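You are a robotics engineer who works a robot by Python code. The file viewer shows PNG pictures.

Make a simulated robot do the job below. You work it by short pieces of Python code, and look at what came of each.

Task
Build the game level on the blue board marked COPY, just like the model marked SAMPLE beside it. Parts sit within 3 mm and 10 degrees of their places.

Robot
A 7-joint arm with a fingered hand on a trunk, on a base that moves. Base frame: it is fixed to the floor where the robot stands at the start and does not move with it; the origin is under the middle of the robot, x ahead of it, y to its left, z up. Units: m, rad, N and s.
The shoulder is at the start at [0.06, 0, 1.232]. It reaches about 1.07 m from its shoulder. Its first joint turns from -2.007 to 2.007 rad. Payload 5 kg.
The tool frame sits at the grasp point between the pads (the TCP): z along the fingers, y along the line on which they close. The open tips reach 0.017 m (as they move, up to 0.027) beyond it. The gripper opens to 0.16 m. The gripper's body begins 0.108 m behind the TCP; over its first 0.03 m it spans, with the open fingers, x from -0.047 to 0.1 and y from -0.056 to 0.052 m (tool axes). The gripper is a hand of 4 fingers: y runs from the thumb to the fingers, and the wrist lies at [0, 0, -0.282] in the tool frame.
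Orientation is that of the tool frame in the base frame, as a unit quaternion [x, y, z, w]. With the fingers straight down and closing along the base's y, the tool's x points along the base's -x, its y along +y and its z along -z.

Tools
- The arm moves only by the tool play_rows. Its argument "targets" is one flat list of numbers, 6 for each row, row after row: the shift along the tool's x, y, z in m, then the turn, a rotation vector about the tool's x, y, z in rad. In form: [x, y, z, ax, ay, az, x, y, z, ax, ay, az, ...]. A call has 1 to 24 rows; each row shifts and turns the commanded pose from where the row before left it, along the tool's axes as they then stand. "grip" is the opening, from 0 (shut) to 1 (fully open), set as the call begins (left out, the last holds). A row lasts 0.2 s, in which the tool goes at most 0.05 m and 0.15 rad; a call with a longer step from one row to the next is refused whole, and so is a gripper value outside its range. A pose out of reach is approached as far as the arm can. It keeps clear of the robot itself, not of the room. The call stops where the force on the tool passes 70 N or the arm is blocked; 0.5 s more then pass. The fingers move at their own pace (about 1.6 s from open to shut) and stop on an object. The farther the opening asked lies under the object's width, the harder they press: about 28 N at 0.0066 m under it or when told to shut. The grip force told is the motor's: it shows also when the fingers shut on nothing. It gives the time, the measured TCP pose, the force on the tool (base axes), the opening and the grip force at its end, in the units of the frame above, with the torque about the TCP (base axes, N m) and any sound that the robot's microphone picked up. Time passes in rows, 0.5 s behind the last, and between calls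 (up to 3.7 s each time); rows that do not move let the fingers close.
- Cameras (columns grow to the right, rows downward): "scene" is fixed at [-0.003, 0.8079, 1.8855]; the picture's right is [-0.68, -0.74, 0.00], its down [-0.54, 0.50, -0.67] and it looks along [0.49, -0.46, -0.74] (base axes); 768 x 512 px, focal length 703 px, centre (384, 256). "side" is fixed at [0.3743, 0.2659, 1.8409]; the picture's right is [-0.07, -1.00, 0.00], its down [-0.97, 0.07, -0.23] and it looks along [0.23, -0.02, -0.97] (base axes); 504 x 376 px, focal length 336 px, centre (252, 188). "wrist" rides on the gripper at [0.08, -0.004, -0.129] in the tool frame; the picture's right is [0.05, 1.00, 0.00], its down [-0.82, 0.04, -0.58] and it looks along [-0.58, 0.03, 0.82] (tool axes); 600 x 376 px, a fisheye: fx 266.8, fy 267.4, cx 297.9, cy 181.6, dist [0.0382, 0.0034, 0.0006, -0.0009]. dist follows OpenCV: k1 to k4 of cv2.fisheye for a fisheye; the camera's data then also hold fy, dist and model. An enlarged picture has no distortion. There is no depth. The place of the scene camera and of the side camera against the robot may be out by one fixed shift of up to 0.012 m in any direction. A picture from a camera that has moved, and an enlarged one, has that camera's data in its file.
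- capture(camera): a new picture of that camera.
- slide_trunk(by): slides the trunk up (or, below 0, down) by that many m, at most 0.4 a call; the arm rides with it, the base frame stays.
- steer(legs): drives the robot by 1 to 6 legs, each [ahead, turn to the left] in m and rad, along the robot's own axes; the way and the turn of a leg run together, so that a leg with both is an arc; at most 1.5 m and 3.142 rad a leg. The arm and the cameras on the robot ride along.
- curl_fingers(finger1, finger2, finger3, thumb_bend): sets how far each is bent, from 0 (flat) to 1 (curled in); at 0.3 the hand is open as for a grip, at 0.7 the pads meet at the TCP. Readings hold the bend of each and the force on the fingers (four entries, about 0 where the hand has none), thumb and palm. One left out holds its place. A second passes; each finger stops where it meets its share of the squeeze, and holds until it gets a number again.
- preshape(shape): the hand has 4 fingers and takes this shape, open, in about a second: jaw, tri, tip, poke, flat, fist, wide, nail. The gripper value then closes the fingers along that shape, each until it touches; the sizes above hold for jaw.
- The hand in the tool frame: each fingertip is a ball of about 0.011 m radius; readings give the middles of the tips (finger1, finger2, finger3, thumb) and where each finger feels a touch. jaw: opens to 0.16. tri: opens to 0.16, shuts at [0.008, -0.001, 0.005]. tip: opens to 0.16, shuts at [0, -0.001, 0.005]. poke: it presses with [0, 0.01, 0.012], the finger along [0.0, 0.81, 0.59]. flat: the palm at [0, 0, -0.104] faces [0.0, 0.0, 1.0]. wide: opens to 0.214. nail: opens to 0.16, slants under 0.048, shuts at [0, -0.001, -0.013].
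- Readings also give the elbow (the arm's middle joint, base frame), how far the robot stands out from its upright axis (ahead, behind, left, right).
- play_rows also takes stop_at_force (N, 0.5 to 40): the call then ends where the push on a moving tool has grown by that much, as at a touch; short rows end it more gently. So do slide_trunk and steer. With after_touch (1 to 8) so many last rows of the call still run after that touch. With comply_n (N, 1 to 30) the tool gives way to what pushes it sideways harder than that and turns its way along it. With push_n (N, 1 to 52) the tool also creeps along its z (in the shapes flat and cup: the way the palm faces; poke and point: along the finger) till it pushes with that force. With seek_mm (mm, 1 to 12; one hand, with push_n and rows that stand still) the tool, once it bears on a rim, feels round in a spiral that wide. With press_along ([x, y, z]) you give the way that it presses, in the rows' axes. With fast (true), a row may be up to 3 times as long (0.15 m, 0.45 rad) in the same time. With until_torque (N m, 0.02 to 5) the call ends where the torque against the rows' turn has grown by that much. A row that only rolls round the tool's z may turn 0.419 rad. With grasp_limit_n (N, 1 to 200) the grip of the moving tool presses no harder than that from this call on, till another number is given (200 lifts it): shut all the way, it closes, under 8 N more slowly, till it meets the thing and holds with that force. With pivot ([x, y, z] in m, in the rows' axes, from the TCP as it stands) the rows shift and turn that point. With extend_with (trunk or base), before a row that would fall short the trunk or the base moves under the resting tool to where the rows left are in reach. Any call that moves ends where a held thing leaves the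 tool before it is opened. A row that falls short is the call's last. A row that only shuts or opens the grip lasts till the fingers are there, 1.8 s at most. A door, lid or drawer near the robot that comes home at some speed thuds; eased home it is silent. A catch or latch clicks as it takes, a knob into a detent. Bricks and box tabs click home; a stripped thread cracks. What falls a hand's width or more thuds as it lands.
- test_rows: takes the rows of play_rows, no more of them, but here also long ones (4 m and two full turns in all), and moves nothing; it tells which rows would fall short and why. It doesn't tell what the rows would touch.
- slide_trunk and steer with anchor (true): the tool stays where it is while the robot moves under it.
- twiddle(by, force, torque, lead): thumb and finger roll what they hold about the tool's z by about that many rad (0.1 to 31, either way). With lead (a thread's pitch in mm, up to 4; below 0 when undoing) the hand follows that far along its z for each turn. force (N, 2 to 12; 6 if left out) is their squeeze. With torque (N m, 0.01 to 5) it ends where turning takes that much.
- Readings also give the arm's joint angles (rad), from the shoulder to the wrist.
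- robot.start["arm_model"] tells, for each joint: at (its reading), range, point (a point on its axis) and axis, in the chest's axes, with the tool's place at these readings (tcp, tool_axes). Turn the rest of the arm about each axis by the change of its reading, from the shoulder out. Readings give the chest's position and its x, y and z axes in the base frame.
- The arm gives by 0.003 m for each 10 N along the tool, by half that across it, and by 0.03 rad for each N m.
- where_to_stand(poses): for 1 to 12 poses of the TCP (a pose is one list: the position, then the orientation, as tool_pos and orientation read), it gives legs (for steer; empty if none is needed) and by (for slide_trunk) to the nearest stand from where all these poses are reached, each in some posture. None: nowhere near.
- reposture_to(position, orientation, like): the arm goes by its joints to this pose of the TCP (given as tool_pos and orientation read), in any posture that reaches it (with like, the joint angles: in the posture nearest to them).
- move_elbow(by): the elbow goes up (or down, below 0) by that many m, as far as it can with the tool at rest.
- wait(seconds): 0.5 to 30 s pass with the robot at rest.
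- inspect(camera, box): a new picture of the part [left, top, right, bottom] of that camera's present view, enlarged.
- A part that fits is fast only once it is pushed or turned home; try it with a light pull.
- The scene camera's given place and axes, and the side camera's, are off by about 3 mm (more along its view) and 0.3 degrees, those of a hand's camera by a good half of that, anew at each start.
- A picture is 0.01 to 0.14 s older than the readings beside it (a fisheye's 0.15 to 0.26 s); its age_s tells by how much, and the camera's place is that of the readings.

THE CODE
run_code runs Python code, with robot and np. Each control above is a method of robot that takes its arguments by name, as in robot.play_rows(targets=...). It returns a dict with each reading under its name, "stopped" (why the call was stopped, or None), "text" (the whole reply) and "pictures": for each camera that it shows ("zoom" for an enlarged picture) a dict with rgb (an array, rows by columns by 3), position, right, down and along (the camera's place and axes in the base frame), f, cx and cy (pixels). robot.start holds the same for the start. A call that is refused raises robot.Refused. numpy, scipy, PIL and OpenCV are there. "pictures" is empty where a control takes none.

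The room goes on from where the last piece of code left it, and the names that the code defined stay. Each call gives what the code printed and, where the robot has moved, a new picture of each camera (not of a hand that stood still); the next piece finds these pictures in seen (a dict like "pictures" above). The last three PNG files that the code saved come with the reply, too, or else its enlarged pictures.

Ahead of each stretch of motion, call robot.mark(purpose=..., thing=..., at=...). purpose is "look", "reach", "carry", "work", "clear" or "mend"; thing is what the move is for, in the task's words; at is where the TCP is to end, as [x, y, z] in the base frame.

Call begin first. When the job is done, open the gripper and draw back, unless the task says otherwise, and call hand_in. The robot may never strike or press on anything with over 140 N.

Request:
begin()

```text
The code runs in /workdir/runs/start0.
t: 0.0
tool_pos: [0.3885, -0.3384, 0.9324]
orientation: [0.0, 1.0, 0.0, 0.0]
contact_force: [-0.5, 0.2, 0.4]
wrist_torque: [0.03, -0.01, 0.01]
grip_width: 0.1598
gripper_force: 0.0
shape: jaw
bend: [0.3, 0.3, 0.3, 0.3]
finger forces: [0.0, 0.1, 0.1, 0.1, 0.1, 0.0]
fingertips: [[0.0294, 0.0895, 0.0068], [-0.0005, 0.0898, 0.0074], [-0.0302, 0.0897, 0.0075], [0.0006, -0.0913, 0.0044]]
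joint angles: [0.977, 0.579, 0.208, 2.053, -0.382, 0.616, -2.339]
elbow: [0.2054, -0.1983, 1.532]
trunk travel left (down, up): [-0.841, 0.149]
robot x, y, heading: [-0.0019, 0.0021, 0.001]
stands out: [0.455, 0.302, 0.345, 0.446]
chest position: [0.0005, -0.0001, 1.2323]
chest axes: [[1.0, 0.0, 0.0], [0.0, 1.0, 0.0001], [0.0, -0.0001, 1.0]]
at 0 s; pictures: scene, wrist, side
```

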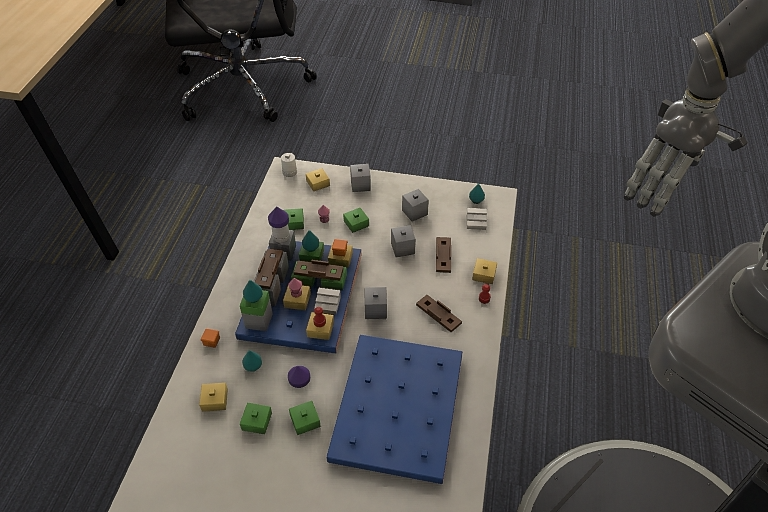

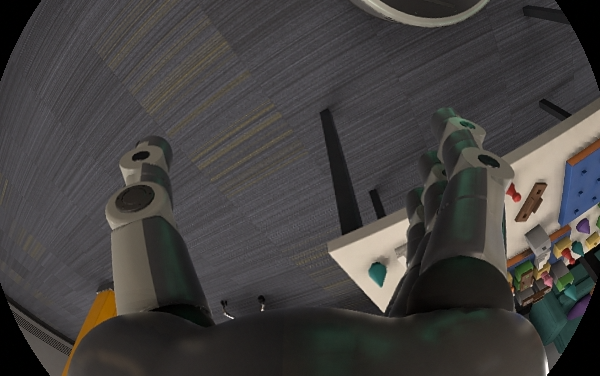

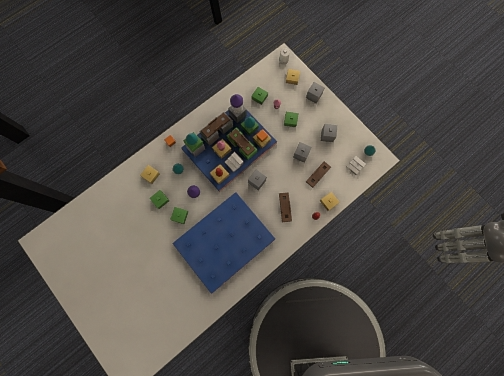

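```python
import numpy as np, cv2
from PIL import Image
print(robot.start.keys())
for k,v in robot.start.items():
    if k!='pictures': print(k, v)
for k,v in robot.start['pictures'].items():
    print(k, {a:b for a,b in v.items() if a!='rgb'})
r=robot.inspect(camera='scene', box=[220,180,380,360])
z=r['pictures']['zoom']; print({a:b for a,b in z.items() if a!='rgb'}, z['rgb'].shape)
r=robot.inspect(camera='side', box=[170,80,290,200])
z=r['pictures']['zoom']; print({a:b for a,b in z.items() if a!='rgb'}, z['rgb'].shape)
```

```text
dict_keys(['stopped', 'text', 't', 'tool_pos', 'orientation', 'contact_force', 'wrist_torque', 'grip_width', 'gripper_force', 'shape', 'bend', 'finger forces', 'fingertips', 'joint angles', 'elbow', 'trunk travel left (down, up)', 'robot x, y, heading', 'stands out', 'chest position', 'chest axes', 'pictures', 'arm_model'])
stopped None
text t: 0.0
tool_pos: [0.3885, -0.3384, 0.9324]
orientation: [0.0, 1.0, 0.0, 0.0]
contact_force: [-0.5, 0.2, 0.4]
wrist_torque: [0.03, -0.01, 0.01]
grip_width: 0.1598
gripper_force: 0.0
shape: jaw
bend: [0.3, 0.3, 0.3, 0.3]
finger forces: [0.0, 0.1, 0.1, 0.1, 0.1, 0.0]
fingertips: [[0.0294, 0.0895, 0.0068], [-0.0005, 0.0898, 0.0074], [-0.0302, 0.0897, 0.0075], [0.0006, -0.0913, 0.0044]]
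joint angles: [0.977, 0.579, 0.208, 2.053, -0.382, 0.616, -2.339]
elbow: [0.2054, -0.1983, 1.532]
trunk travel left (down, up): [-0.841, 0.149]
robot x, y, heading: [-0.0019, 0.0021, 0.001]
stands out: [0.455, 0.302, 0.345, 0.446]
chest position: [0.0005, -0.0001, 1.2323]
chest axes: [[1.0, 0.0, 0.0], [0.0, 1.0, 0.0001], [0.0, -0.0001, 1.0]]
t 0.0
tool_pos [0.3885, -0.3384, 0.9324]
orientation [0.0, 1.0, 0.0, 0.0]
contact_force [-0.5, 0.2, 0.4]
wrist_torque [0.03, -0.01, 0.01]
grip_width 0.1598
gripper_force 0.0
shape jaw
bend [0.3, 0.3, 0.3, 0.3]
finger forces [0.0, 0.1, 0.1, 0.1, 0.1, 0.0]
fingertips [[0.0294, 0.0895, 0.0068], [-0.0005, 0.0898, 0.0074], [-0.0302, 0.0897, 0.0075], [0.0006, -0.0913, 0.0044]]
joint angles [0.977, 0.579, 0.208, 2.053, -0.382, 0.616, -2.339]
elbow [0.2054, -0.1983, 1.532]
trunk travel left (down, up) [-0.841, 0.149]
robot x, y, heading [-0.0019, 0.0021, 0.001]
stands out [0.455, 0.302, 0.345, 0.446]
chest position [0.0005, -0.0001, 1.2323]
chest axes [[1.0, 0.0, 0.0], [0.0, 1.0, 0.0001], [0.0, -0.0001, 1.0]]
arm_model {'at': [0.97791, 0.57962, 0.207, 2.05198, -0.38188, 0.61558, -2.33857], 'range': [[-1.95477, 1.95477], [-0.31416, 2.70526], [-2.56563, 2.56563], [0.03491, 2.56563], [-2.86234, 2.86234], [-2.86234, 2.86234], [-3.00197, 3.00197]], 'point': [[0.06, 0.0001, -0.0999], [0.06, 0.0001, 0.0001], [0.0955, -0.0526, 0.0972], [0.2031, -0.1979, 0.3026], [0.2776, -0.2607, 0.2136], [0.3885, -0.3382, -0.0169], [0.3885, -0.3382, -0.0869]], 'axis': [[0.0, -0.0001, -1.0], [0.8294, 0.5587, 0.0], [0.3059, -0.4541, 0.8367], [0.7156, 0.6894, 0.1125], [0.415, -0.2901, -0.8623], [0.6014, 0.623, -0.5002], [0.0001, -0.0001, -1.0]], 'slides': [False, False, False, False, False, False, False], 'tcp': [0.3885, -0.3382, -0.2986], 'tool_axes': [[-1.0, -0.0001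, -0.0001], [-0.0001, 1.0, -0.0001], [0.0001, -0.0001, -1.0]]}
scene {'position': array([-0.003 ,  0.8079,  1.8855]), 'right': array([-0.6773, -0.7357,  0.    ]), 'down': array([-0.5446,  0.5014, -0.6723]), 'along': array([ 0.4946, -0.4554, -0.7403]), 'f': 703.4, 'cx': 384.0, 'cy': 256.0, 'age_s': 0.083}
wrist {'position': array([ 0.3082, -0.3419,  1.0616]), 'right': array([-0.0512,  0.9987,  0.0015]), 'down': array([0.8161, 0.041 , 0.5765]), 'along': array([ 0.5757,  0.0307, -0.8171]), 'f': 266.8, 'cx': 297.9, 'cy': 181.6, 'fy': 267.4, 'dist': array([ 0.0382,  0.0034,  0.0006, -0.0009]), 'model': 'fisheye', 'age_s': 0.165}
side {'position': array([0.3743, 0.2659, 1.8409]), 'right': array([-0.0704, -0.9975,  0.    ]), 'down': array([-0.9713,  0.0686, -0.2277]), 'along': array([ 0.2271, -0.016 , -0.9737]), 'f': 335.8, 'cx': 252.0, 'cy': 188.0, 'age_s': 0.06}
{'position': array([-0.003 ,  0.8079,  1.8855]), 'right': array([-0.6773, -0.7357,  0.    ]), 'down': array([-0.5446,  0.5014, -0.6723]), 'along': array([ 0.4946, -0.4554, -0.7403]), 'f': 2000.7, 'cx': 622.9, 'cy': 216.2, 'age_s': 0.083} (512, 768, 3)
{'position': array([0.3743, 0.2659, 1.8409]), 'right': array([-0.0704, -0.9975,  0.    ]), 'down': array([-0.9713,  0.0686, -0.2277]), 'along': array([ 0.2271, -0.016 , -0.9737]), 'f': 1052.0, 'cx': 320.9, 'cy': 338.4, 'age_s': 0.06} (376, 504, 3)
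at 0 s; pictures: 002_zoom.png, 003_zoom.png
```

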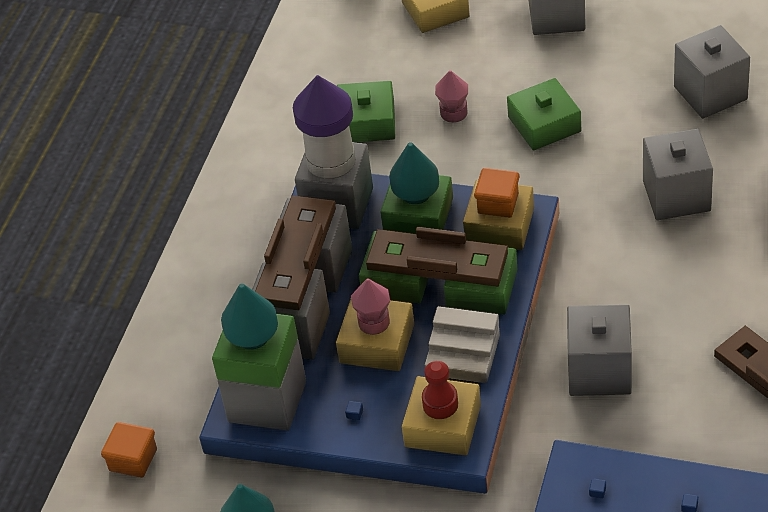

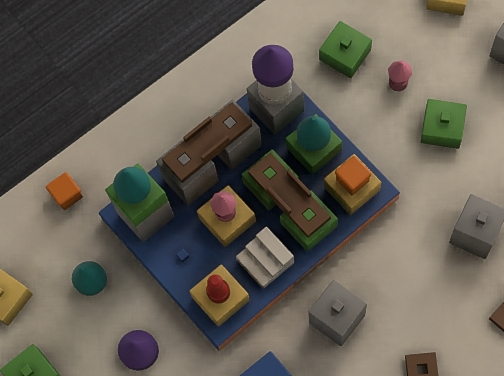

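```python
import pickle, os
Z={}
def zoom(cam, box, name=None, save=True):
    r=robot.inspect(camera=cam, box=[int(b) for b in box])
    z=r['pictures']['zoom']
    if name: Z[name]=z
    return z
z=zoom('scene',[232,195,360,280],'s1')
z=zoom('scene',[232,270,360,355],'s2')
z=zoom('scene',[320,330,480,490],'s3')
```

```text
at 0 s; pictures: 004_zoom.png, 005_zoom.png, 006_zoom.png
```

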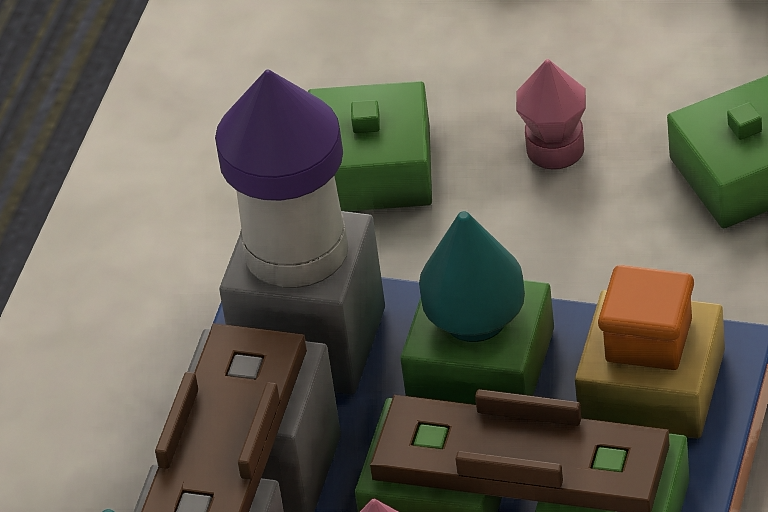

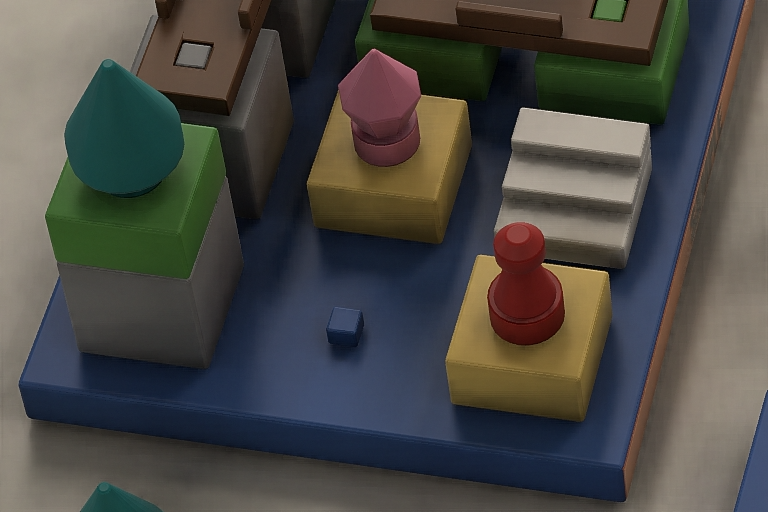

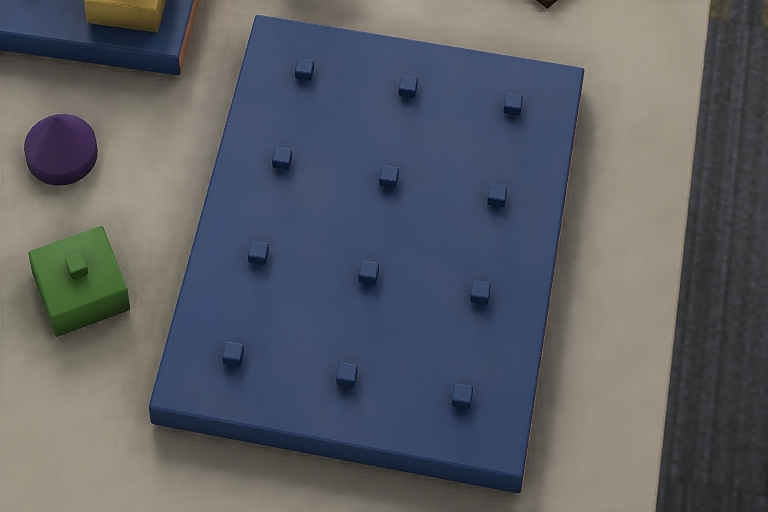

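```python
z=zoom('side',[165,185,285,300],'d1')
z=zoom('wrist',[480,130,600,310],'w1')
z=zoom('side',[178,92,280,195],'d2')
```

```text
at 0 s; pictures: 007_zoom.png, 008_zoom.png, 009_zoom.png
```

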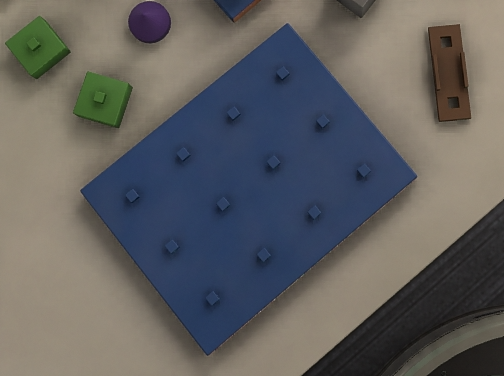

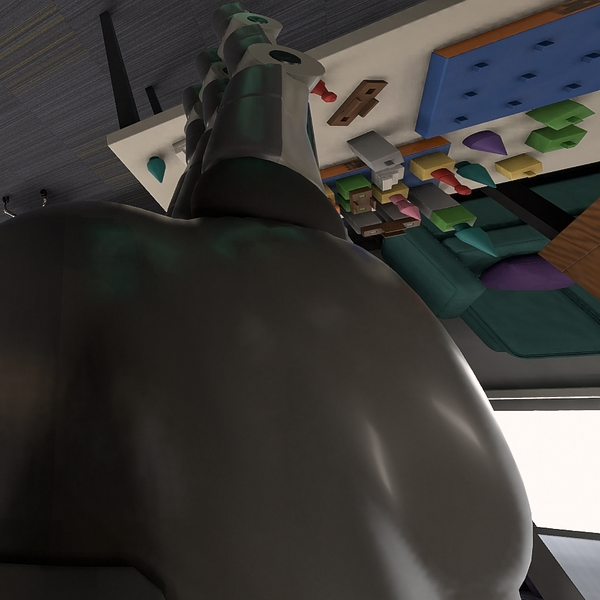

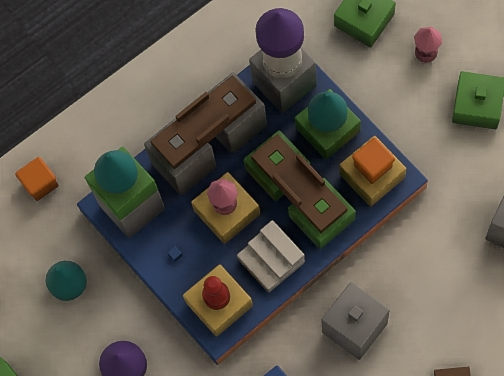

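```python
import time
print(os.getcwd(), os.cpu_count())
print({a:b for a,b in Z['w1'].items() if a!='rgb'}, Z['w1']['rgb'].shape)
BASE={k:{a:b for a,b in v.items()} for k,v in robot.start['pictures'].items()}
def mosaic(cam, box, S=6):
    b=BASE[cam]; H,W=b['rgb'].shape[:2]
    tw,th=W//S,H//S
    l,t,r,bt=box
    out=np.zeros(((bt-t)*S,(r-l)*S,3),np.uint8)
    f=b['f']*S; cx=(b['cx']-l)*S; cy=(b['cy']-t)*S
    xs=list(range(l,r-tw,tw-4))+[max(l,r-tw)]; ys=list(range(t,bt-th,th-4))+[max(t,bt-th)]
    for y in ys:
        for x in xs:
            z=zoom(cam,[x,y,x+tw,y+th])
            s=f/z['f']
            M=np.array([[s,0,cx-s*z['cx']+0.5*(s-1)],[0,s,cy-s*z['cy']+0.5*(s-1)]])
            w=cv2.warpAffine(z['rgb'],M,(out.shape[1],out.shape[0]),flags=cv2.INTER_CUBIC)
            m=cv2.warpAffine(np.ones(z['rgb'].shape[:2],np.uint8),M,(out.shape[1],out.shape[0]),flags=cv2.INTER_NEAREST)
            m=cv2.erode(m,np.ones((5,5),np.uint8))>0
            out[m]=w[m]
    d={k:b[k] for k in ('position','right','down','along')}
    d.update(f=f,cx=cx,cy=cy,rgb=out)
    return d
t0=time.time()
MS=mosaic('scene',[180,140,530,500]); print(time.time()-t0)
MD=mosaic('side',[130,35,405,305]); print(time.time()-t0)
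print(MS['rgb'].shape, MD['rgb'].shape)
pickle.dump((MS,MD),open('mos0.pkl','wb'))
Image.fromarray(MS['rgb']).save('MS.png'); Image.fromarray(MD['rgb']).save('MD.png')
```

```text
/workdir/runs/start0 2
{'position': array([ 0.3082, -0.3419,  1.0616]), 'right': array([-0.0512,  0.9987,  0.0015]), 'down': array([0.8161, 0.041 , 0.5765]), 'along': array([ 0.5757,  0.0307, -0.8171]), 'f': 242.9, 'cx': 78.9, 'cy': 78.9, 'age_s': 0.165} (600, 600, 3)
11.610232830047607
20.519124269485474
(2160, 2100, 3) (1620, 1650, 3)
at 0 s; pictures: MD.png
```

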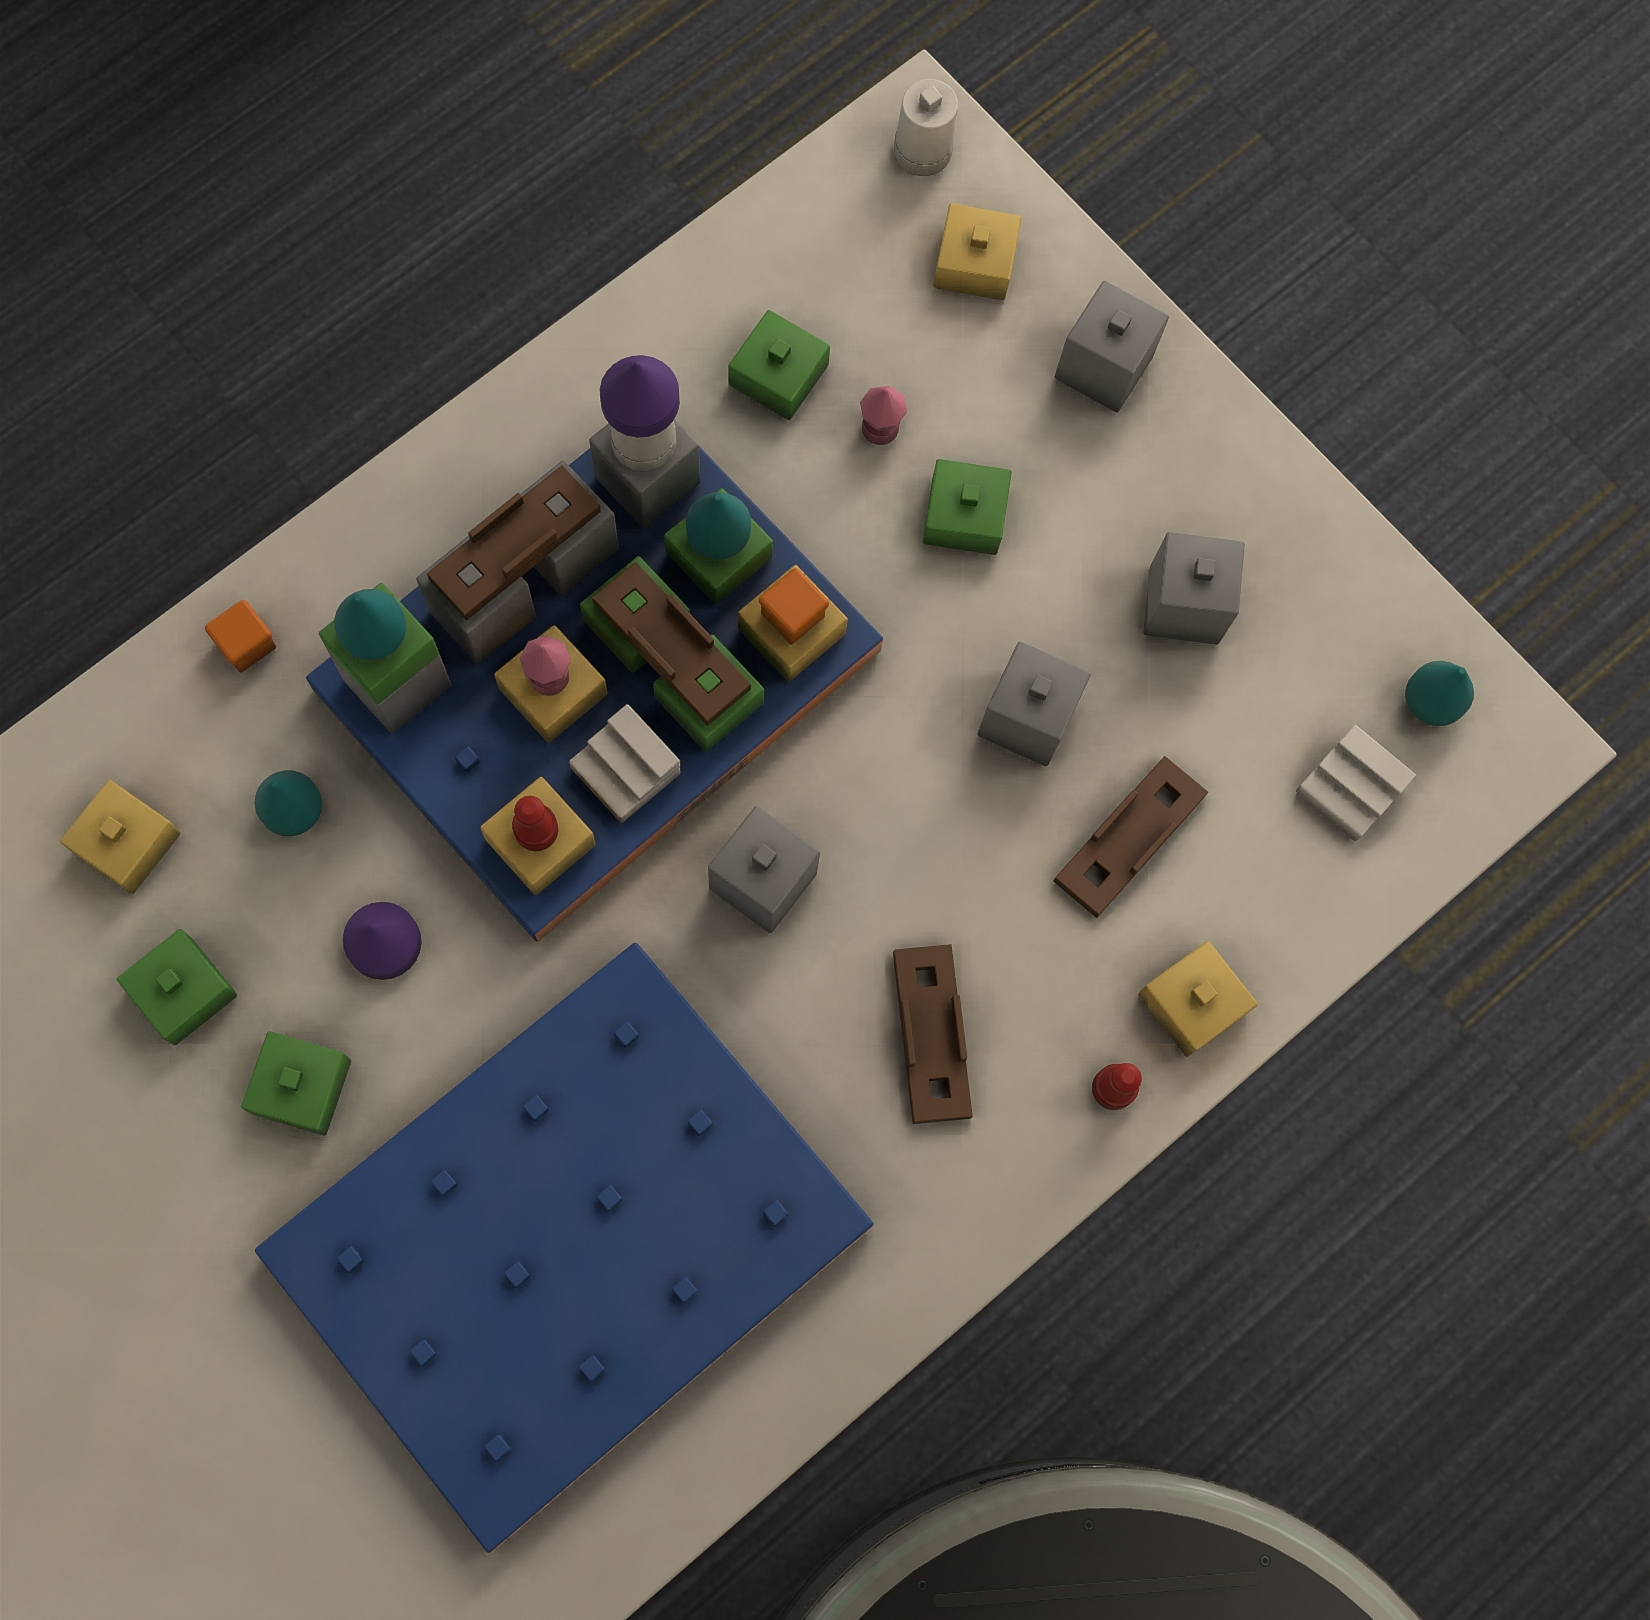

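View /workdir/runs/start0/MS.png

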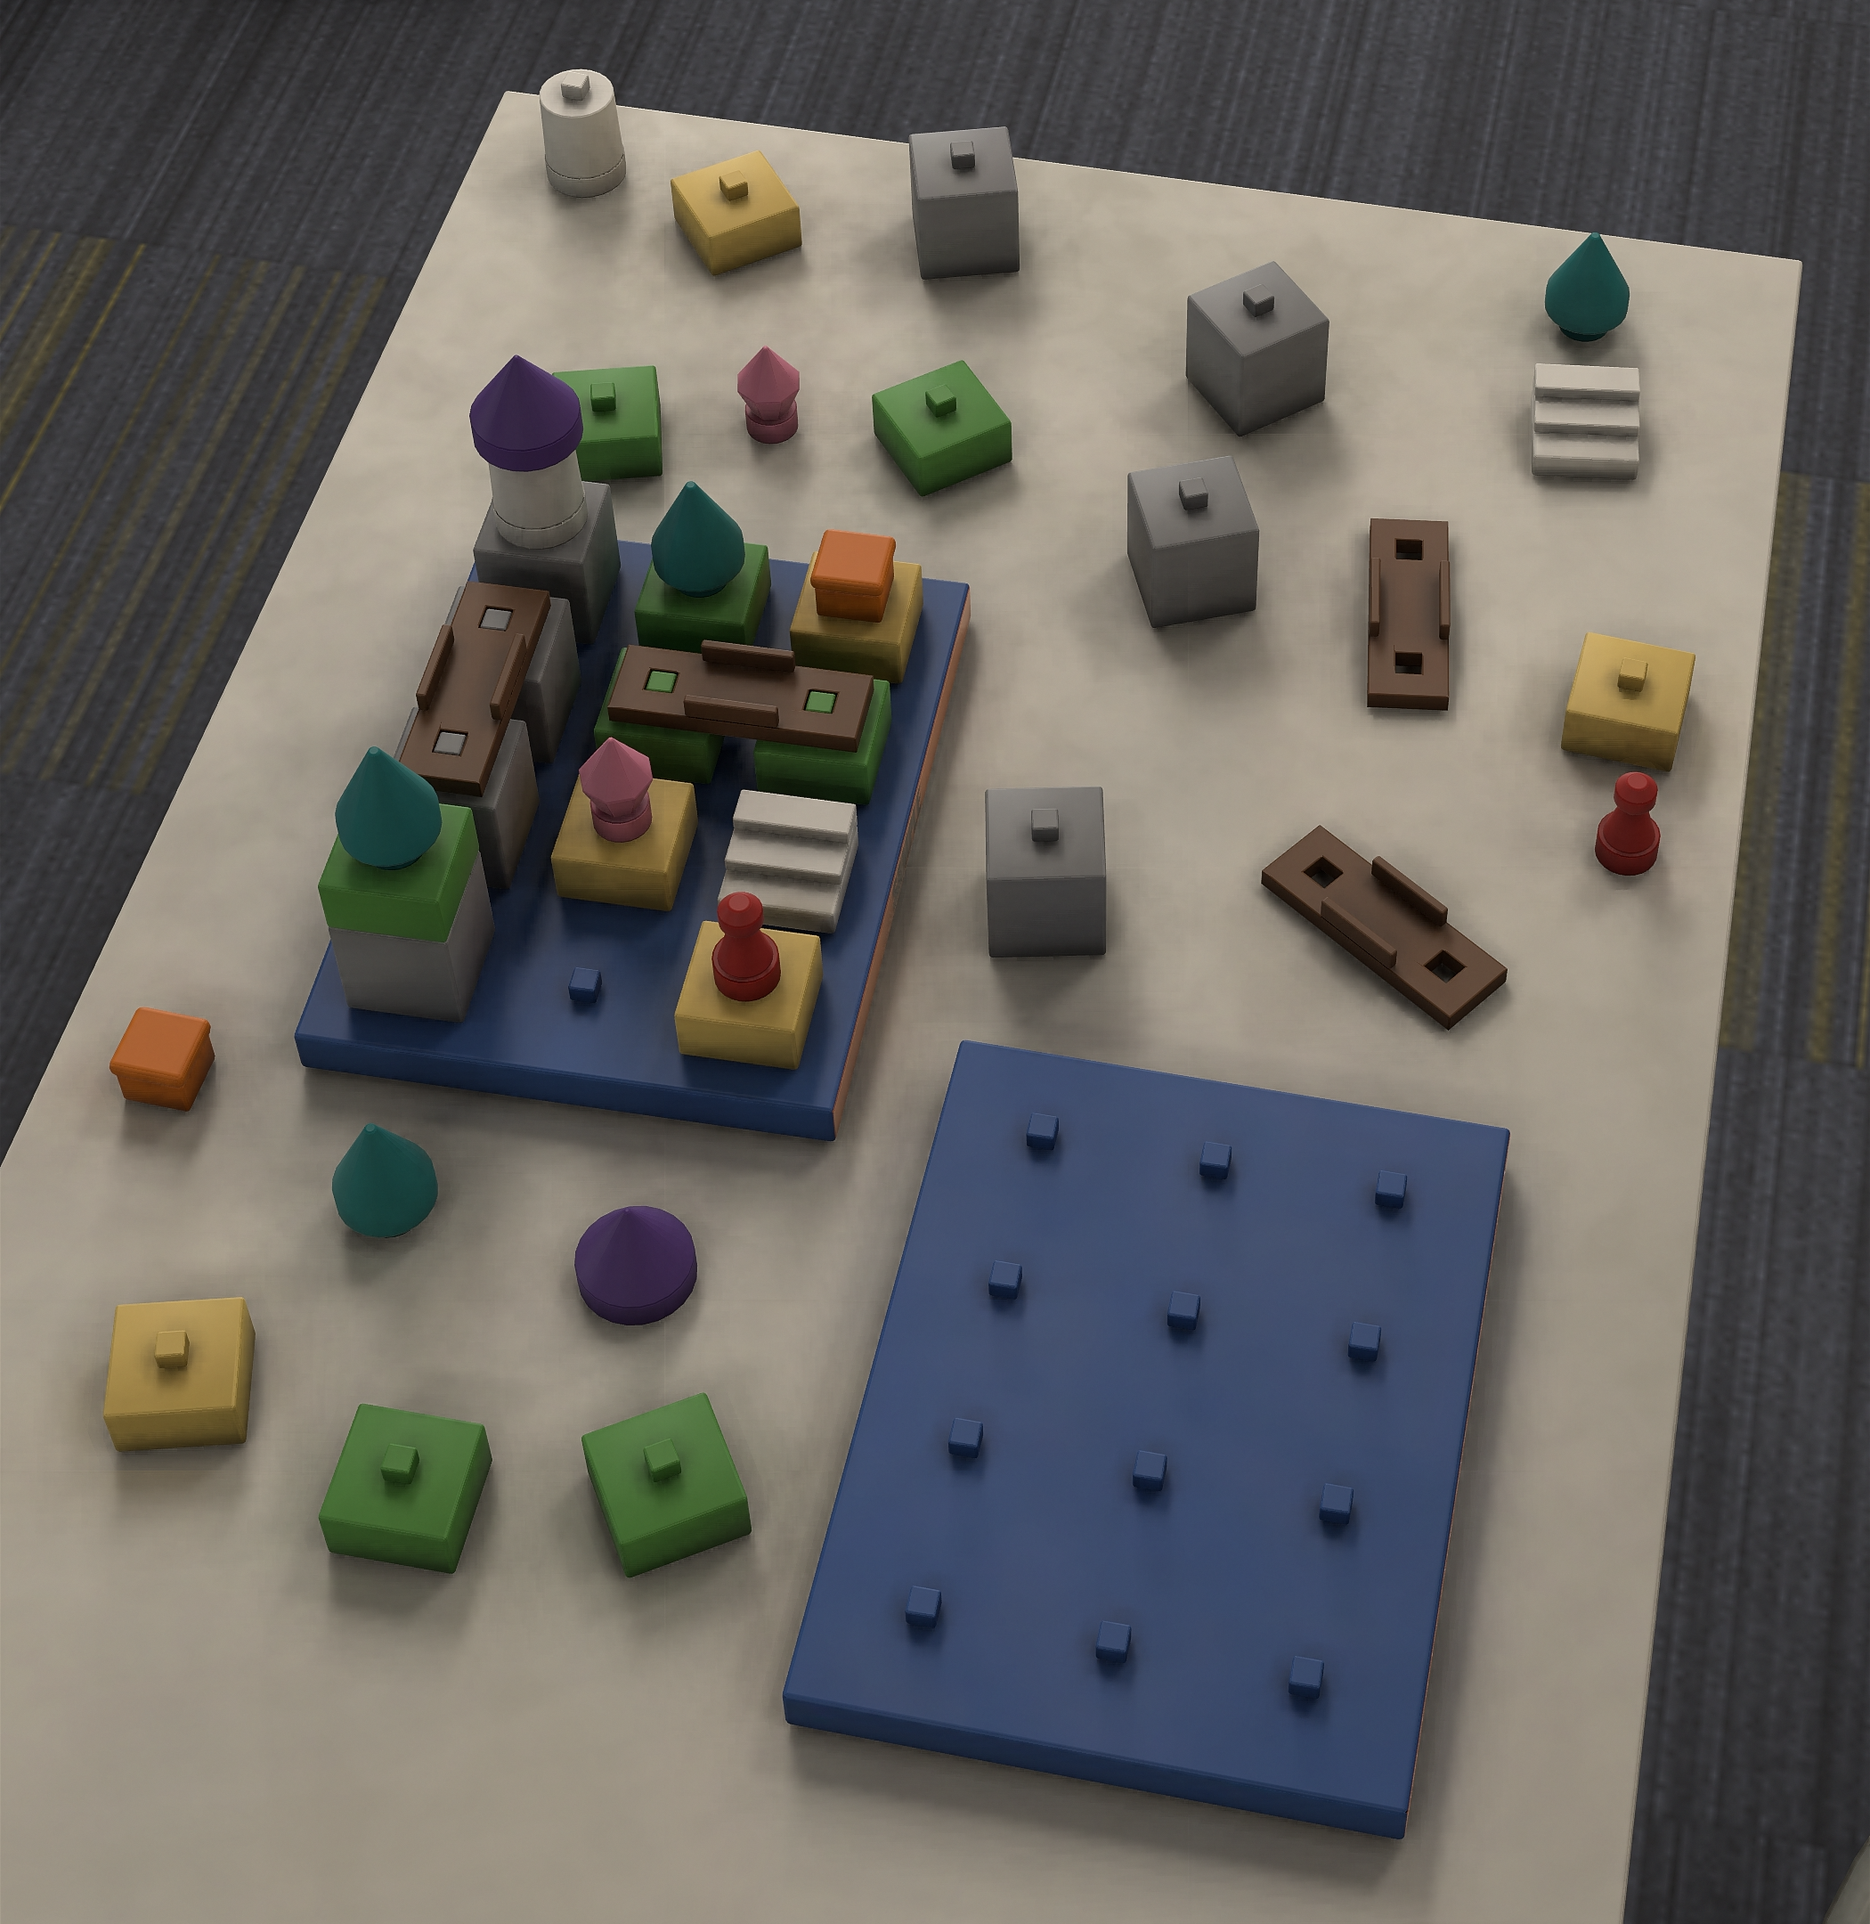

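```python
from scipy.optimize import least_squares
from scipy.spatial.transform import Rotation as Rot
from scipy import ndimage as ndi
np.set_printoptions(precision=4, suppress=True, linewidth=160)
def camR(c):
    R=np.array([c['right'],c['down'],c['along']],float).T
    U,_,Vt=np.linalg.svd(R); return U@Vt
def ray(c,uv):
    d=np.array([(uv[0]-c['cx'])/c['f'],(uv[1]-c['cy'])/c['f'],1.]); d=camR(c)@d
    return np.array(c['position'],float), d/np.linalg.norm(d)
def proj(c,P):
    P=np.atleast_2d(P); q=(P-c['position'])@camR(c)
    return np.c_[q[:,0]/q[:,2]*c['f']+c['cx'], q[:,1]/q[:,2]*c['f']+c['cy']]
def tri(obs):
    A=np.zeros((3,3)); b=np.zeros(3); rs=[ray(c,uv) for c,uv in obs]
    for o,d in rs:
        M=np.eye(3)-np.outer(d,d); A+=M; b+=M@o
    P=np.linalg.solve(A,b)
    return P, max(np.linalg.norm(np.cross(P-o,d)) for o,d in rs)
def onz(c,uv,z):
    o,d=ray(c,uv); return o+d*(z-o[2])/d[2]
k=2100/1904
pts={'cb_br':((637,943),(980,1059)),'cb_fr':((873,1224),(1537,1150)),'cb_fl':((488,1552),(1432,1843)),'cb_bl':((255,1250),(797,1724)),
't1':((924,50),(516,93)),'t2':((1616,754),(1835,266)),
'sb_bl':((306,678),(300,1052)),'sb_fl':((535,935),(849,1130)),'sb_fr':((882,637),(987,595)),
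'peg23':((625,1033),(1062,1146)),'peg03':((776,1212),(1417,1205)),'peg00':((497,1448),(1330,1700)),'peg20':((348,1258),(939,1629)),
'Y1':((981,234),(747,184)),'Y2':((1205,992),(1663,681)),'Y3':((110,828),(174,1367)),
'G1':((779,349),(614,399)),'G2':((970,492),(958,403)),'G3':((167,980),(406,1484)),'G4':((289,1077),(674,1480)),
'K1':((1120,320),(980,153)),'K2':((1206,567),(1281,300)),'K3':((1041,685),(1215,496)),'K4':((764,855),(1064,833)),
'tower':((931,95),(585,83)),'tree1':((1462,670),(1624,239)),'tree2':((274,785),(377,1148)),'roof':((374,925),(638,1232)),
'gem':((886,388),(779,354)),'pawn':((1130,1075),(1666,797)),'chest':((238,630),(163,1057)),
'b1a':((1168,794),(1434,559)),'b1b':((1097,874),(1434,674)),'b2a':((926,976),(1347,887)),'b2b':((939,1088),(1471,984)),
}
P0={}
for n,(a,b) in pts.items():
    P,e=tri([(MD,a),(MS,np.array(b)*k)]); P0[n]=P; print(n,P,round(e*1000,1))
print(np.linalg.norm(P0['peg23']-P0['peg03'])/2,np.linalg.norm(P0['peg00']-P0['peg03'])/3)
```

```text
cb_br [0.6122 0.3014 0.784 ] 1.8
cb_fr [0.4527 0.1873 0.7869] 0.4
cb_fl [0.3034 0.3936 0.7839] 0.1
cb_bl [0.4629 0.509  0.7818] 1.1
t1 [1.1604 0.0957 0.7697] 4.2
t2 [ 0.6809 -0.2443  0.7789] 0.7
sb_bl [0.7762 0.476  0.7839] 2.7
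sb_fl [0.6199 0.3556 0.7852] 1.5
sb_fr [0.7747 0.1552 0.7889] 1.5
peg23 [0.5612 0.3097 0.7935] 0.8
peg03 [0.462  0.2373 0.7935] 0.6
peg00 [0.3542 0.3863 0.792 ] 0.4
peg20 [0.4542 0.4588 0.7908] 0.5
Y1 [1.0138 0.0787 0.8005] 3.3
Y2 [0.56   0.0043 0.8019] 0.7
Y3 [0.6943 0.5818 0.791 ] 1.8
G1 [0.9502 0.2001 0.7982] 3.0
G2 [0.8533 0.1002 0.8002] 2.2
G3 [0.6077 0.5512 0.7912] 1.3
G4 [0.5507 0.4873 0.7917] 0.9
K1 [0.9388 0.0115 0.8266] 2.9
K2 [ 0.7885 -0.018   0.8271] 2.2
K3 [0.7282 0.0771 0.8251] 1.7
K4 [0.646  0.2308 0.821 ] 1.4
tower [1.0928 0.1024 0.8208] 3.7
tree1 [ 0.7194 -0.1466  0.8281] 1.3
tree2 [0.7059 0.4884 0.8124] 2.2
roof [0.6285 0.4396 0.7982] 1.7
gem [0.9138 0.143  0.8125] 2.5
pawn [0.5184 0.0498 0.8072] 0.9
chest [0.8069 0.513  0.7843] 2.6
b1a [0.6762 0.0055 0.779 ] 1.5
b1b [0.6338 0.0494 0.7788] 1.4
b2a [0.5842 0.1469 0.7759] 1.0
b2b [0.5229 0.1453 0.7753] 0.7
0.061398872656832304 0.06129342704092696
at 0 s; pictures: none, as the robot has not moved
```

```python
z=zoom('scene',[600,90,768,220],'h1')
z=zoom('side',[425,205,504,275],'h2')
z=zoom('wrist',[90,110,210,260],'h3')
```

```text
at 0 s; pictures: 045_zoom.png, 046_zoom.png, 047_zoom.png
```

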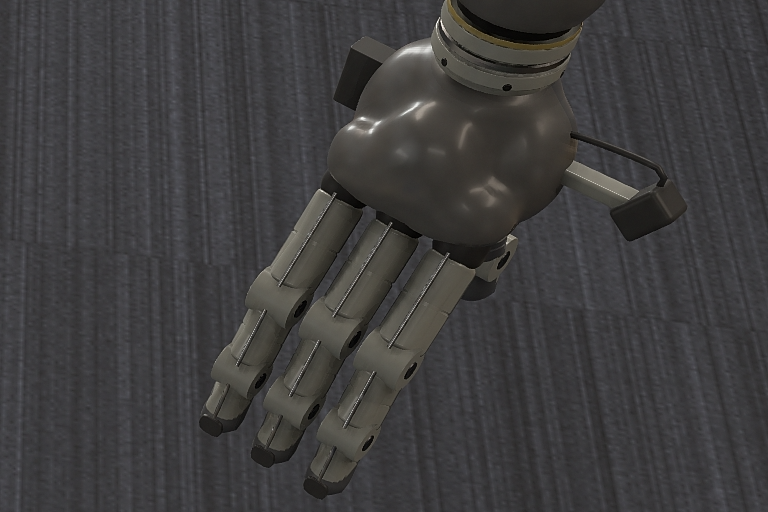

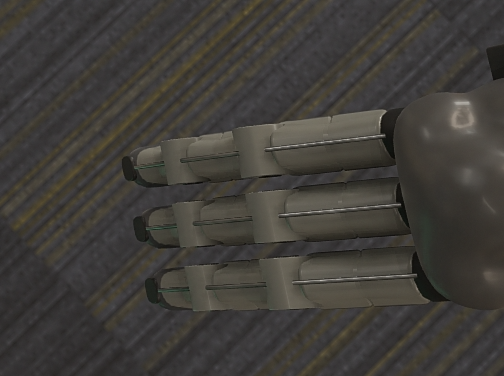

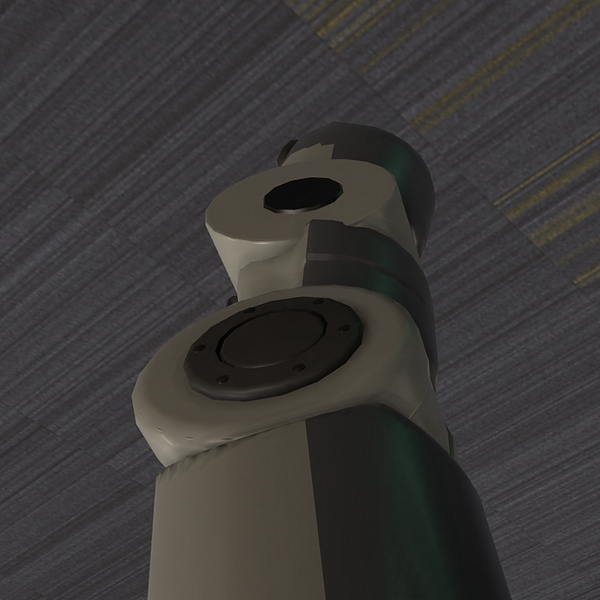

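```python
lib = r'''
import numpy as np, cv2
from scipy import ndimage as ndi
from scipy.optimize import least_squares
from scipy.spatial.transform import Rotation as Rot
def Rz(a):
    c,s=np.cos(a),np.sin(a); return np.array([[c,-s,0],[s,c,0],[0,0,1.]])
def box_edges(C,R,hx,hy,z0,z1,cam_pos,r=0.001,n=8,bottom=True,vert=True,trim=0.18):
    """points and tangents on visible edges of a rounded box; local frame (C,R)"""
    cp=(np.asarray(cam_pos)-C)@R
    h=np.array([hx,hy,(z1-z0)/2]); c0=np.array([0,0,(z0+z1)/2]); cp=cp-c0
    P=[];T=[];ID=[]
    t=np.linspace(-1+2*trim,1-2*trim,n)
    eid=0
    for ax in range(3):
        a,b=[i for i in range(3) if i!=ax]
        for sa in(-1,1):
            for sb in(-1,1):
                eid+=1
                va=sa*cp[a]>h[a]; vb=sb*cp[b]>h[b]
                if not(va or vb): continue
                if ax==2 and not vert: continue
                if ax!=2 and sb==-1 and not bottom: continue
                p=np.zeros((n,3)); p[:,ax]=t*h[ax]; p[:,a]=sa*(h[a]-r); p[:,b]=sb*(h[b]-r)
                m=np.zeros(3); m[a]=sa; m[b]=sb; m/=np.sqrt(2)
                if not(va and vb):
                    v=cp-p[n//2]; v[ax]=0; v/=np.linalg.norm(v); m=m-v*(m@v); m/=np.linalg.norm(m)
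                p=p+r*m
                tt=np.zeros((n,3)); tt[:,ax]=1
                P.append(p+c0);T.append(tt);ID+= [eid*100+i for i in range(n)]
    P=np.vstack(P)@R.T+C; T=np.vstack(T)@R.T
    return P,T,np.array(ID)
def prep(c,sig=1.0):
    if '_im' not in c:
        im=np.sqrt(c['rgb'].astype(np.float32)+4)*16
        c['_im']=cv2.GaussianBlur(im,(0,0),sig)
    return c['_im']
def search(c,uv,nrm,rng,minv=2.0,prior=True):
    im=prep(c); s=np.arange(-rng-1,rng+1.01,0.5)
    tg=np.c_[-nrm[:,1],nrm[:,0]]
    acc=0
    for o in (-2,-1,0,1,2):
        X=(uv[:,0,None]+nrm[:,0,None]*s+tg[:,0,None]*o-0.5).astype(np.float32); Y=(uv[:,1,None]+nrm[:,1,None]*s+tg[:,1,None]*o-0.5).astype(np.float32)
        acc=acc+cv2.remap(im,X,Y,cv2.INTER_LINEAR,borderMode=cv2.BORDER_REPLICATE)
    acc/=5
    g=np.linalg.norm(acc[:,2:]-acc[:,:-2],axis=2); ss=s[1:-1]
    gw=g*np.exp(-0.5*(ss/(rng*0.9))**2) if prior else g
    loc=np.zeros_like(g,bool); loc[:,1:-1]=(g[:,1:-1]>=g[:,:-2])&(g[:,1:-1]>=g[:,2:])
    i=np.argmax(gw*loc,1); i=np.clip(i,1,len(ss)-2); j=np.arange(len(uv))
    a,b,d=g[j,i-1],g[j,i],g[j,i+1]
    off=ss[i]+0.5*np.clip(0.5*(a-d)/np.minimum(a-2*b+d,-1e-6),-1,1)
    H,W=im.shape[:2]
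    ok=(b>minv)&loc[j,i]&(uv[:,0]>rng)&(uv[:,0]<W-rng)&(uv[:,1]>rng)&(uv[:,1]<H-rng)
    return uv+nrm*off[:,None], ok, b
def camR(c):
    if '_R' in c: return c['_R']
    R=np.array([c['right'],c['down'],c['along']],float).T
    U,_,Vt=np.linalg.svd(R); return U@Vt
def proj(c,P):
    P=np.atleast_2d(P); q=(P-c['position'])@camR(c)
    return np.c_[q[:,0]/q[:,2]*c['f']+c['cx'], q[:,1]/q[:,2]*c['f']+c['cy']]
def adj(c,d):
    c2=dict(c); R=Rot.from_rotvec(d[3:6]).as_matrix()@camR(c)
    c2['position']=np.asarray(c['position'])+d[:3]; c2['_R']=R
    c2['right'],c2['down'],c2['along']=R.T
    return c2
def match(c,P,T,rng,minv=2.0):
    uv=proj(c,P); t=proj(c,P+T*1e-4)-uv; t/=np.linalg.norm(t,axis=1)[:,None]+1e-12
    n=np.c_[-t[:,1],t[:,0]]
    q,ok,b=search(c,uv,n,rng,minv)
    return q,n,ok,b
def draw(c,Ps,box=None,scale=1,name='o.png',cols=None,gamma=1.0):
    im=c['rgb']
    if box is None: box=[0,0,im.shape[1],im.shape[0]]
    l,t,r,b=[int(x) for x in box]; l=max(l,0); t=max(t,0)
    im=cv2.resize(im[t:b,l:r],None,fx=scale,fy=scale,interpolation=cv2.INTER_CUBIC if scale>=1 else cv2.INTER_AREA)
    if gamma!=1: im=(255*(im/255.)**gamma).astype(np.uint8)
    im=np.ascontiguousarray(im)
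    for i,P in enumerate(Ps):
        col=cols[i] if cols else (255,0,0)
        for u in (proj(c,P)-[l,t])*scale-0.5:
            if abs(u).max()<1e4: cv2.circle(im,(int(u[0]*16),int(u[1]*16)),20,col,-1,cv2.LINE_AA,4)
    if name: cv2.imwrite(name,im[:,:,::-1])
    return im
'''
open('lib.py','w').write(lib); exec(lib)
# first guess of the block size and yaw from hand-picked top corners
cor={'Y1':[(683,182),(774,154),(815,208),(723,239)],'Y2':[(1616,645),(1726,666),(1706,746),(1592,724)],'Y3':[(119,1328),(249,1320),(239,1431),(106,1439)],
'G1':[(563,379),(668,373),(673,445),(563,452)],'G2':[(888,401),(981,367),(1030,429),(935,465)],'G3':[(366,1429),(493,1450),(455,1568),(325,1546)],'G4':[(592,1462),(718,1418),(762,1523),(634,1569)],
'K1':[(926,137),(1026,129),(1036,195),(933,204)],'K2':[(1209,301),(1298,266),(1353,326),(1263,361)],'K3':[(1148,482),(1255,464),(1281,539),(1172,558)],'K4':[(1003,802),(1123,801),(1126,890),(1004,891)]}
OB={}
for n,cs in cor.items():
    z=P0[n][2]-0.008
    Q=np.array([onz(MS,np.array(c)*k,z) for c in cs]); e=np.roll(Q,-1,0)-Q
    a=np.angle(np.sum(np.exp(4j*np.arctan2(e[:,1],e[:,0]))))/4
    OB[n]=np.array([*Q.mean(0)[:2],a]); print(n,Q.mean(0),np.linalg.norm(e,axis=1),np.degrees(a))
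print(P0['peg03']-P0['peg00'])
```

```text
Y1 [1.0187 0.0784 0.7925] [0.0424 0.0404 0.043  0.0417] -14.969155354718843
Y2 [0.5608 0.0049 0.7939] [0.0425 0.0419 0.0432 0.042 ] 31.555538308266197
Y3 [0.6965 0.5824 0.783 ] [0.0431 0.0423 0.0431 0.0421] -38.517625140251944
G1 [0.9538 0.2003 0.7902] [0.0431 0.0422 0.0443 0.0426] -36.99318087587478
G2 [0.8564 0.1003 0.7922] [0.0425 0.0417 0.0431 0.042 ] -13.83907235704734
G3 [0.6086 0.5519 0.7832] [0.0431 0.0431 0.0432 0.0432] 37.15311461934457
G4 [0.5515 0.4876 0.7837] [0.043  0.0419 0.0429 0.0419] -19.670767475780803
K1 [0.9426 0.0118 0.8186] [0.0429 0.0428 0.0435 0.0432] -35.949609812047775
K2 [ 0.791  -0.0177  0.8191] [0.0427 0.0418 0.0424 0.0412] -12.665824282075864
K3 [0.73   0.078  0.8171] [0.0432 0.0417 0.0433 0.0418] -29.765225643599862
K4 [0.6479 0.231  0.813 ] [0.0437 0.0412 0.0435 0.0412] -41.59900946840054
[ 0.1078 -0.149   0.0014]
at 0 s; pictures: none, as the robot has not moved
```

```python
names=list(OB)
# parameter dict
par=dict(cs=np.zeros(6),cd=np.zeros(6),zt=np.array([0.769]),w=np.array([0.043]),hY=np.array([0.0215]),hG=np.array([0.0215]),hK=np.array([0.045]),
 pw=np.array([0.0095]),ph=np.array([0.008]),pitch=np.array([0.0613]),bx=np.array([0.1275]),by=np.array([0.098]),bh=np.array([0.015]),r=np.array([0.001]))
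cc=(P0['peg23']+P0['peg03']+P0['peg00']+P0['peg20'])/4
par['CB']=np.array([cc[0],cc[1],np.arctan2(-0.149,0.1078)])
cs_=(P0['sb_bl']+P0['sb_fr'])/2; d=P0['sb_fr']-P0['sb_fl']
par['SB']=np.array([cs_[0],cs_[1],np.arctan2(d[1],d[0])])
for n in names: par[n]=OB[n].copy()
def pack(p): return np.concatenate([p[k] for k in p])
def unpack(x,p):
    o={};i=0
    for k_ in p: o[k_]=x[i:i+len(p[k_])]; i+=len(p[k_])
    return o
def boxes(p):
    B=[]; zt=p['zt'][0]; w=p['w'][0]/2; pw=p['pw'][0]/2; ph=p['ph'][0]
    for n in names:
        h=p['h'+n[0]][0]; C=np.array([p[n][0],p[n][1],zt]); R=Rz(p[n][2])
        B.append((C,R,w,w,0,h,10,True,True)); B.append((C,R,pw,pw,h,h+ph,2,False,False))
    for n in ('CB','SB'):
        C=np.array([p[n][0],p[n][1],zt]); R=Rz(p[n][2]); bh=p['bh'][0]
        B.append((C,R,p['bx'][0],p['by'][0],0,bh,24,True,False))
        if n=='CB':
            for i in range(4):
                for j in range(3):
                    B.append((C+R@np.array([(i-1.5),(j-1),0])*p['pitch'][0],R,pw,pw,bh,bh+ph,2,False,False))
    return B
def allpts(p,c,cpos):
    Ps=[];Ts=[];Is=[]
    for bi,(C,R,hx,hy,z0,z1,n,bot,vert) in enumerate(boxes(p)):
        P,T,I=box_edges(C,R,hx,hy,z0,z1,cpos,r=p['r'][0],n=n,bottom=bot,vert=vert,trim=0.3 if n==2 else 0.12)
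        Ps.append(P);Ts.append(T);Is.append(I+bi*10000)
    return np.vstack(Ps),np.vstack(Ts),np.concatenate(Is)
# start: point-based adjustment with level constraints
prep(MS);prep(MD)
zz={'cb_br':'bh','cb_fr':'bh','cb_fl':'bh','cb_bl':'bh','t1':0,'t2':0,'sb_bl':'bh','sb_fl':'bh','sb_fr':'bh'}
def res0(x):
    cs,cd=x[:6],x[6:12]; zt,bh,hl,hk=x[12:16]; A=adj(MS,cs);B_=adj(MD,cd); r=[]
    for n,(a,b) in pts.items():
        h=None
        if n in zz: h=bh if zz[n] else 0
        elif n[0] in 'YG': h=hl
        elif n[0]=='K': h=hk
        if h is None: continue
        r+=list((onz(A,np.array(b)*k,zt+h)-onz(B_,a,zt+h))[:2]/0.0006)
    r+=list(cs[:3]/0.003)+list(cs[3:]/0.004)+list(cd[:3]/0.003)+list(cd[3:]/0.004)
    return np.array(r)
def ray(c,uv):
    d=np.array([(uv[0]-c['cx'])/c['f'],(uv[1]-c['cy'])/c['f'],1.]); d=camR(c)@d
    return np.array(c['position'],float), d/np.linalg.norm(d)
s=least_squares(res0,np.r_[np.zeros(12),0.77,0.015,0.03,0.053]); print(s.x, np.std(s.fun))
par['cs'],par['cd']=s.x[:6].copy(),s.x[6:12].copy(); par['zt'][0]=s.x[12]; par['bh'][0]=s.x[13]; par['hY'][0]=par['hG'][0]=s.x[14]-0.008; par['hK'][0]=s.x[15]-0.008
A=adj(MS,par['cs']);B_=adj(MD,par['cd'])
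for n,(a,b) in pts.items():
    P0[n],e=tri([(B_,a),(A,np.array(b)*k)])
    if n in names: par[n][:2]=P0[n][:2]
    print(n,P0[n],round(P0[n][2]-par['zt'][0],4),round(e*1000,1))
par['CB'][:2]=((P0['peg23']+P0['peg03']+P0['peg00']+P0['peg20'])/4)[:2]; par['SB'][:2]=((P0['sb_bl']+P0['sb_fr'])/2)[:2]
```

```text
[ 0.0008  0.0005 -0.0037  0.0017  0.001  -0.001  -0.0008 -0.0005  0.0037 -0.0017 -0.0033  0.0021  0.7508  0.0204  0.0303  0.0548] 0.7152966834980616
cb_br [0.618  0.2995 0.7694] 0.0187 0.4
cb_fr [0.4567 0.1834 0.7709] 0.0202 0.1
cb_fl [0.3048 0.393  0.772 ] 0.0212 0.2
cb_bl [0.4657 0.5097 0.7711] 0.0204 0.3
t1 [1.1784 0.0891 0.7502] -0.0006 0.2
t2 [ 0.6938 -0.2627  0.751 ] 0.0002 0.2
sb_bl [0.7827 0.4765 0.7722] 0.0215 0.5
sb_fl [0.6254 0.3545 0.7717] 0.0209 0.0
sb_fr [0.7846 0.1502 0.7709] 0.0202 0.6
peg23 [0.5661 0.308  0.7795] 0.0288 0.3
peg03 [0.4659 0.2344 0.7785] 0.0277 0.0
peg00 [0.3561 0.3856 0.78  ] 0.0292 0.2
peg20 [0.457  0.459  0.7796] 0.0288 0.3
Y1 [1.0296 0.0716 0.7807] 0.03 0.0
Y2 [ 0.5671 -0.0043  0.7817] 0.0309 0.0
Y3 [0.699  0.5832 0.7813] 0.0305 0.1
G1 [0.9626 0.1961 0.7813] 0.0306 0.0
G2 [0.8655 0.0938 0.7809] 0.0302 0.2
G3 [0.6116 0.5524 0.7811] 0.0303 0.2
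G4 [0.5544 0.4878 0.7807] 0.0299 0.3
K1 [0.9544 0.0023 0.8054] 0.0546 0.0
K2 [ 0.8011 -0.0281  0.8053] 0.0545 0.3
K3 [0.7382 0.0702 0.806 ] 0.0552 0.0
K4 [0.6528 0.2276 0.8056] 0.0548 0.1
tower [1.1093 0.096  0.8023] 0.0515 0.0
tree1 [ 0.7321 -0.1613  0.8033] 0.0525 0.0
tree2 [0.7112 0.489  0.8015] 0.0508 0.2
roof [0.6334 0.4397 0.7864] 0.0357 0.1
gem [0.9264 0.1376 0.7945] 0.0437 0.3
pawn [0.5243 0.0426 0.7884] 0.0376 0.3
chest [0.8133 0.5139 0.7733] 0.0226 0.2
b1a [ 0.6859 -0.0035  0.7576] 0.0068 0.2
b1b [0.6421 0.0418 0.7587] 0.008 0.2
b2a [0.5907 0.1419 0.7583] 0.0075 0.0
b2b [0.5283 0.1404 0.758 ] 0.0072 0.1
at 0 s; pictures: none, as the robot has not moved
```

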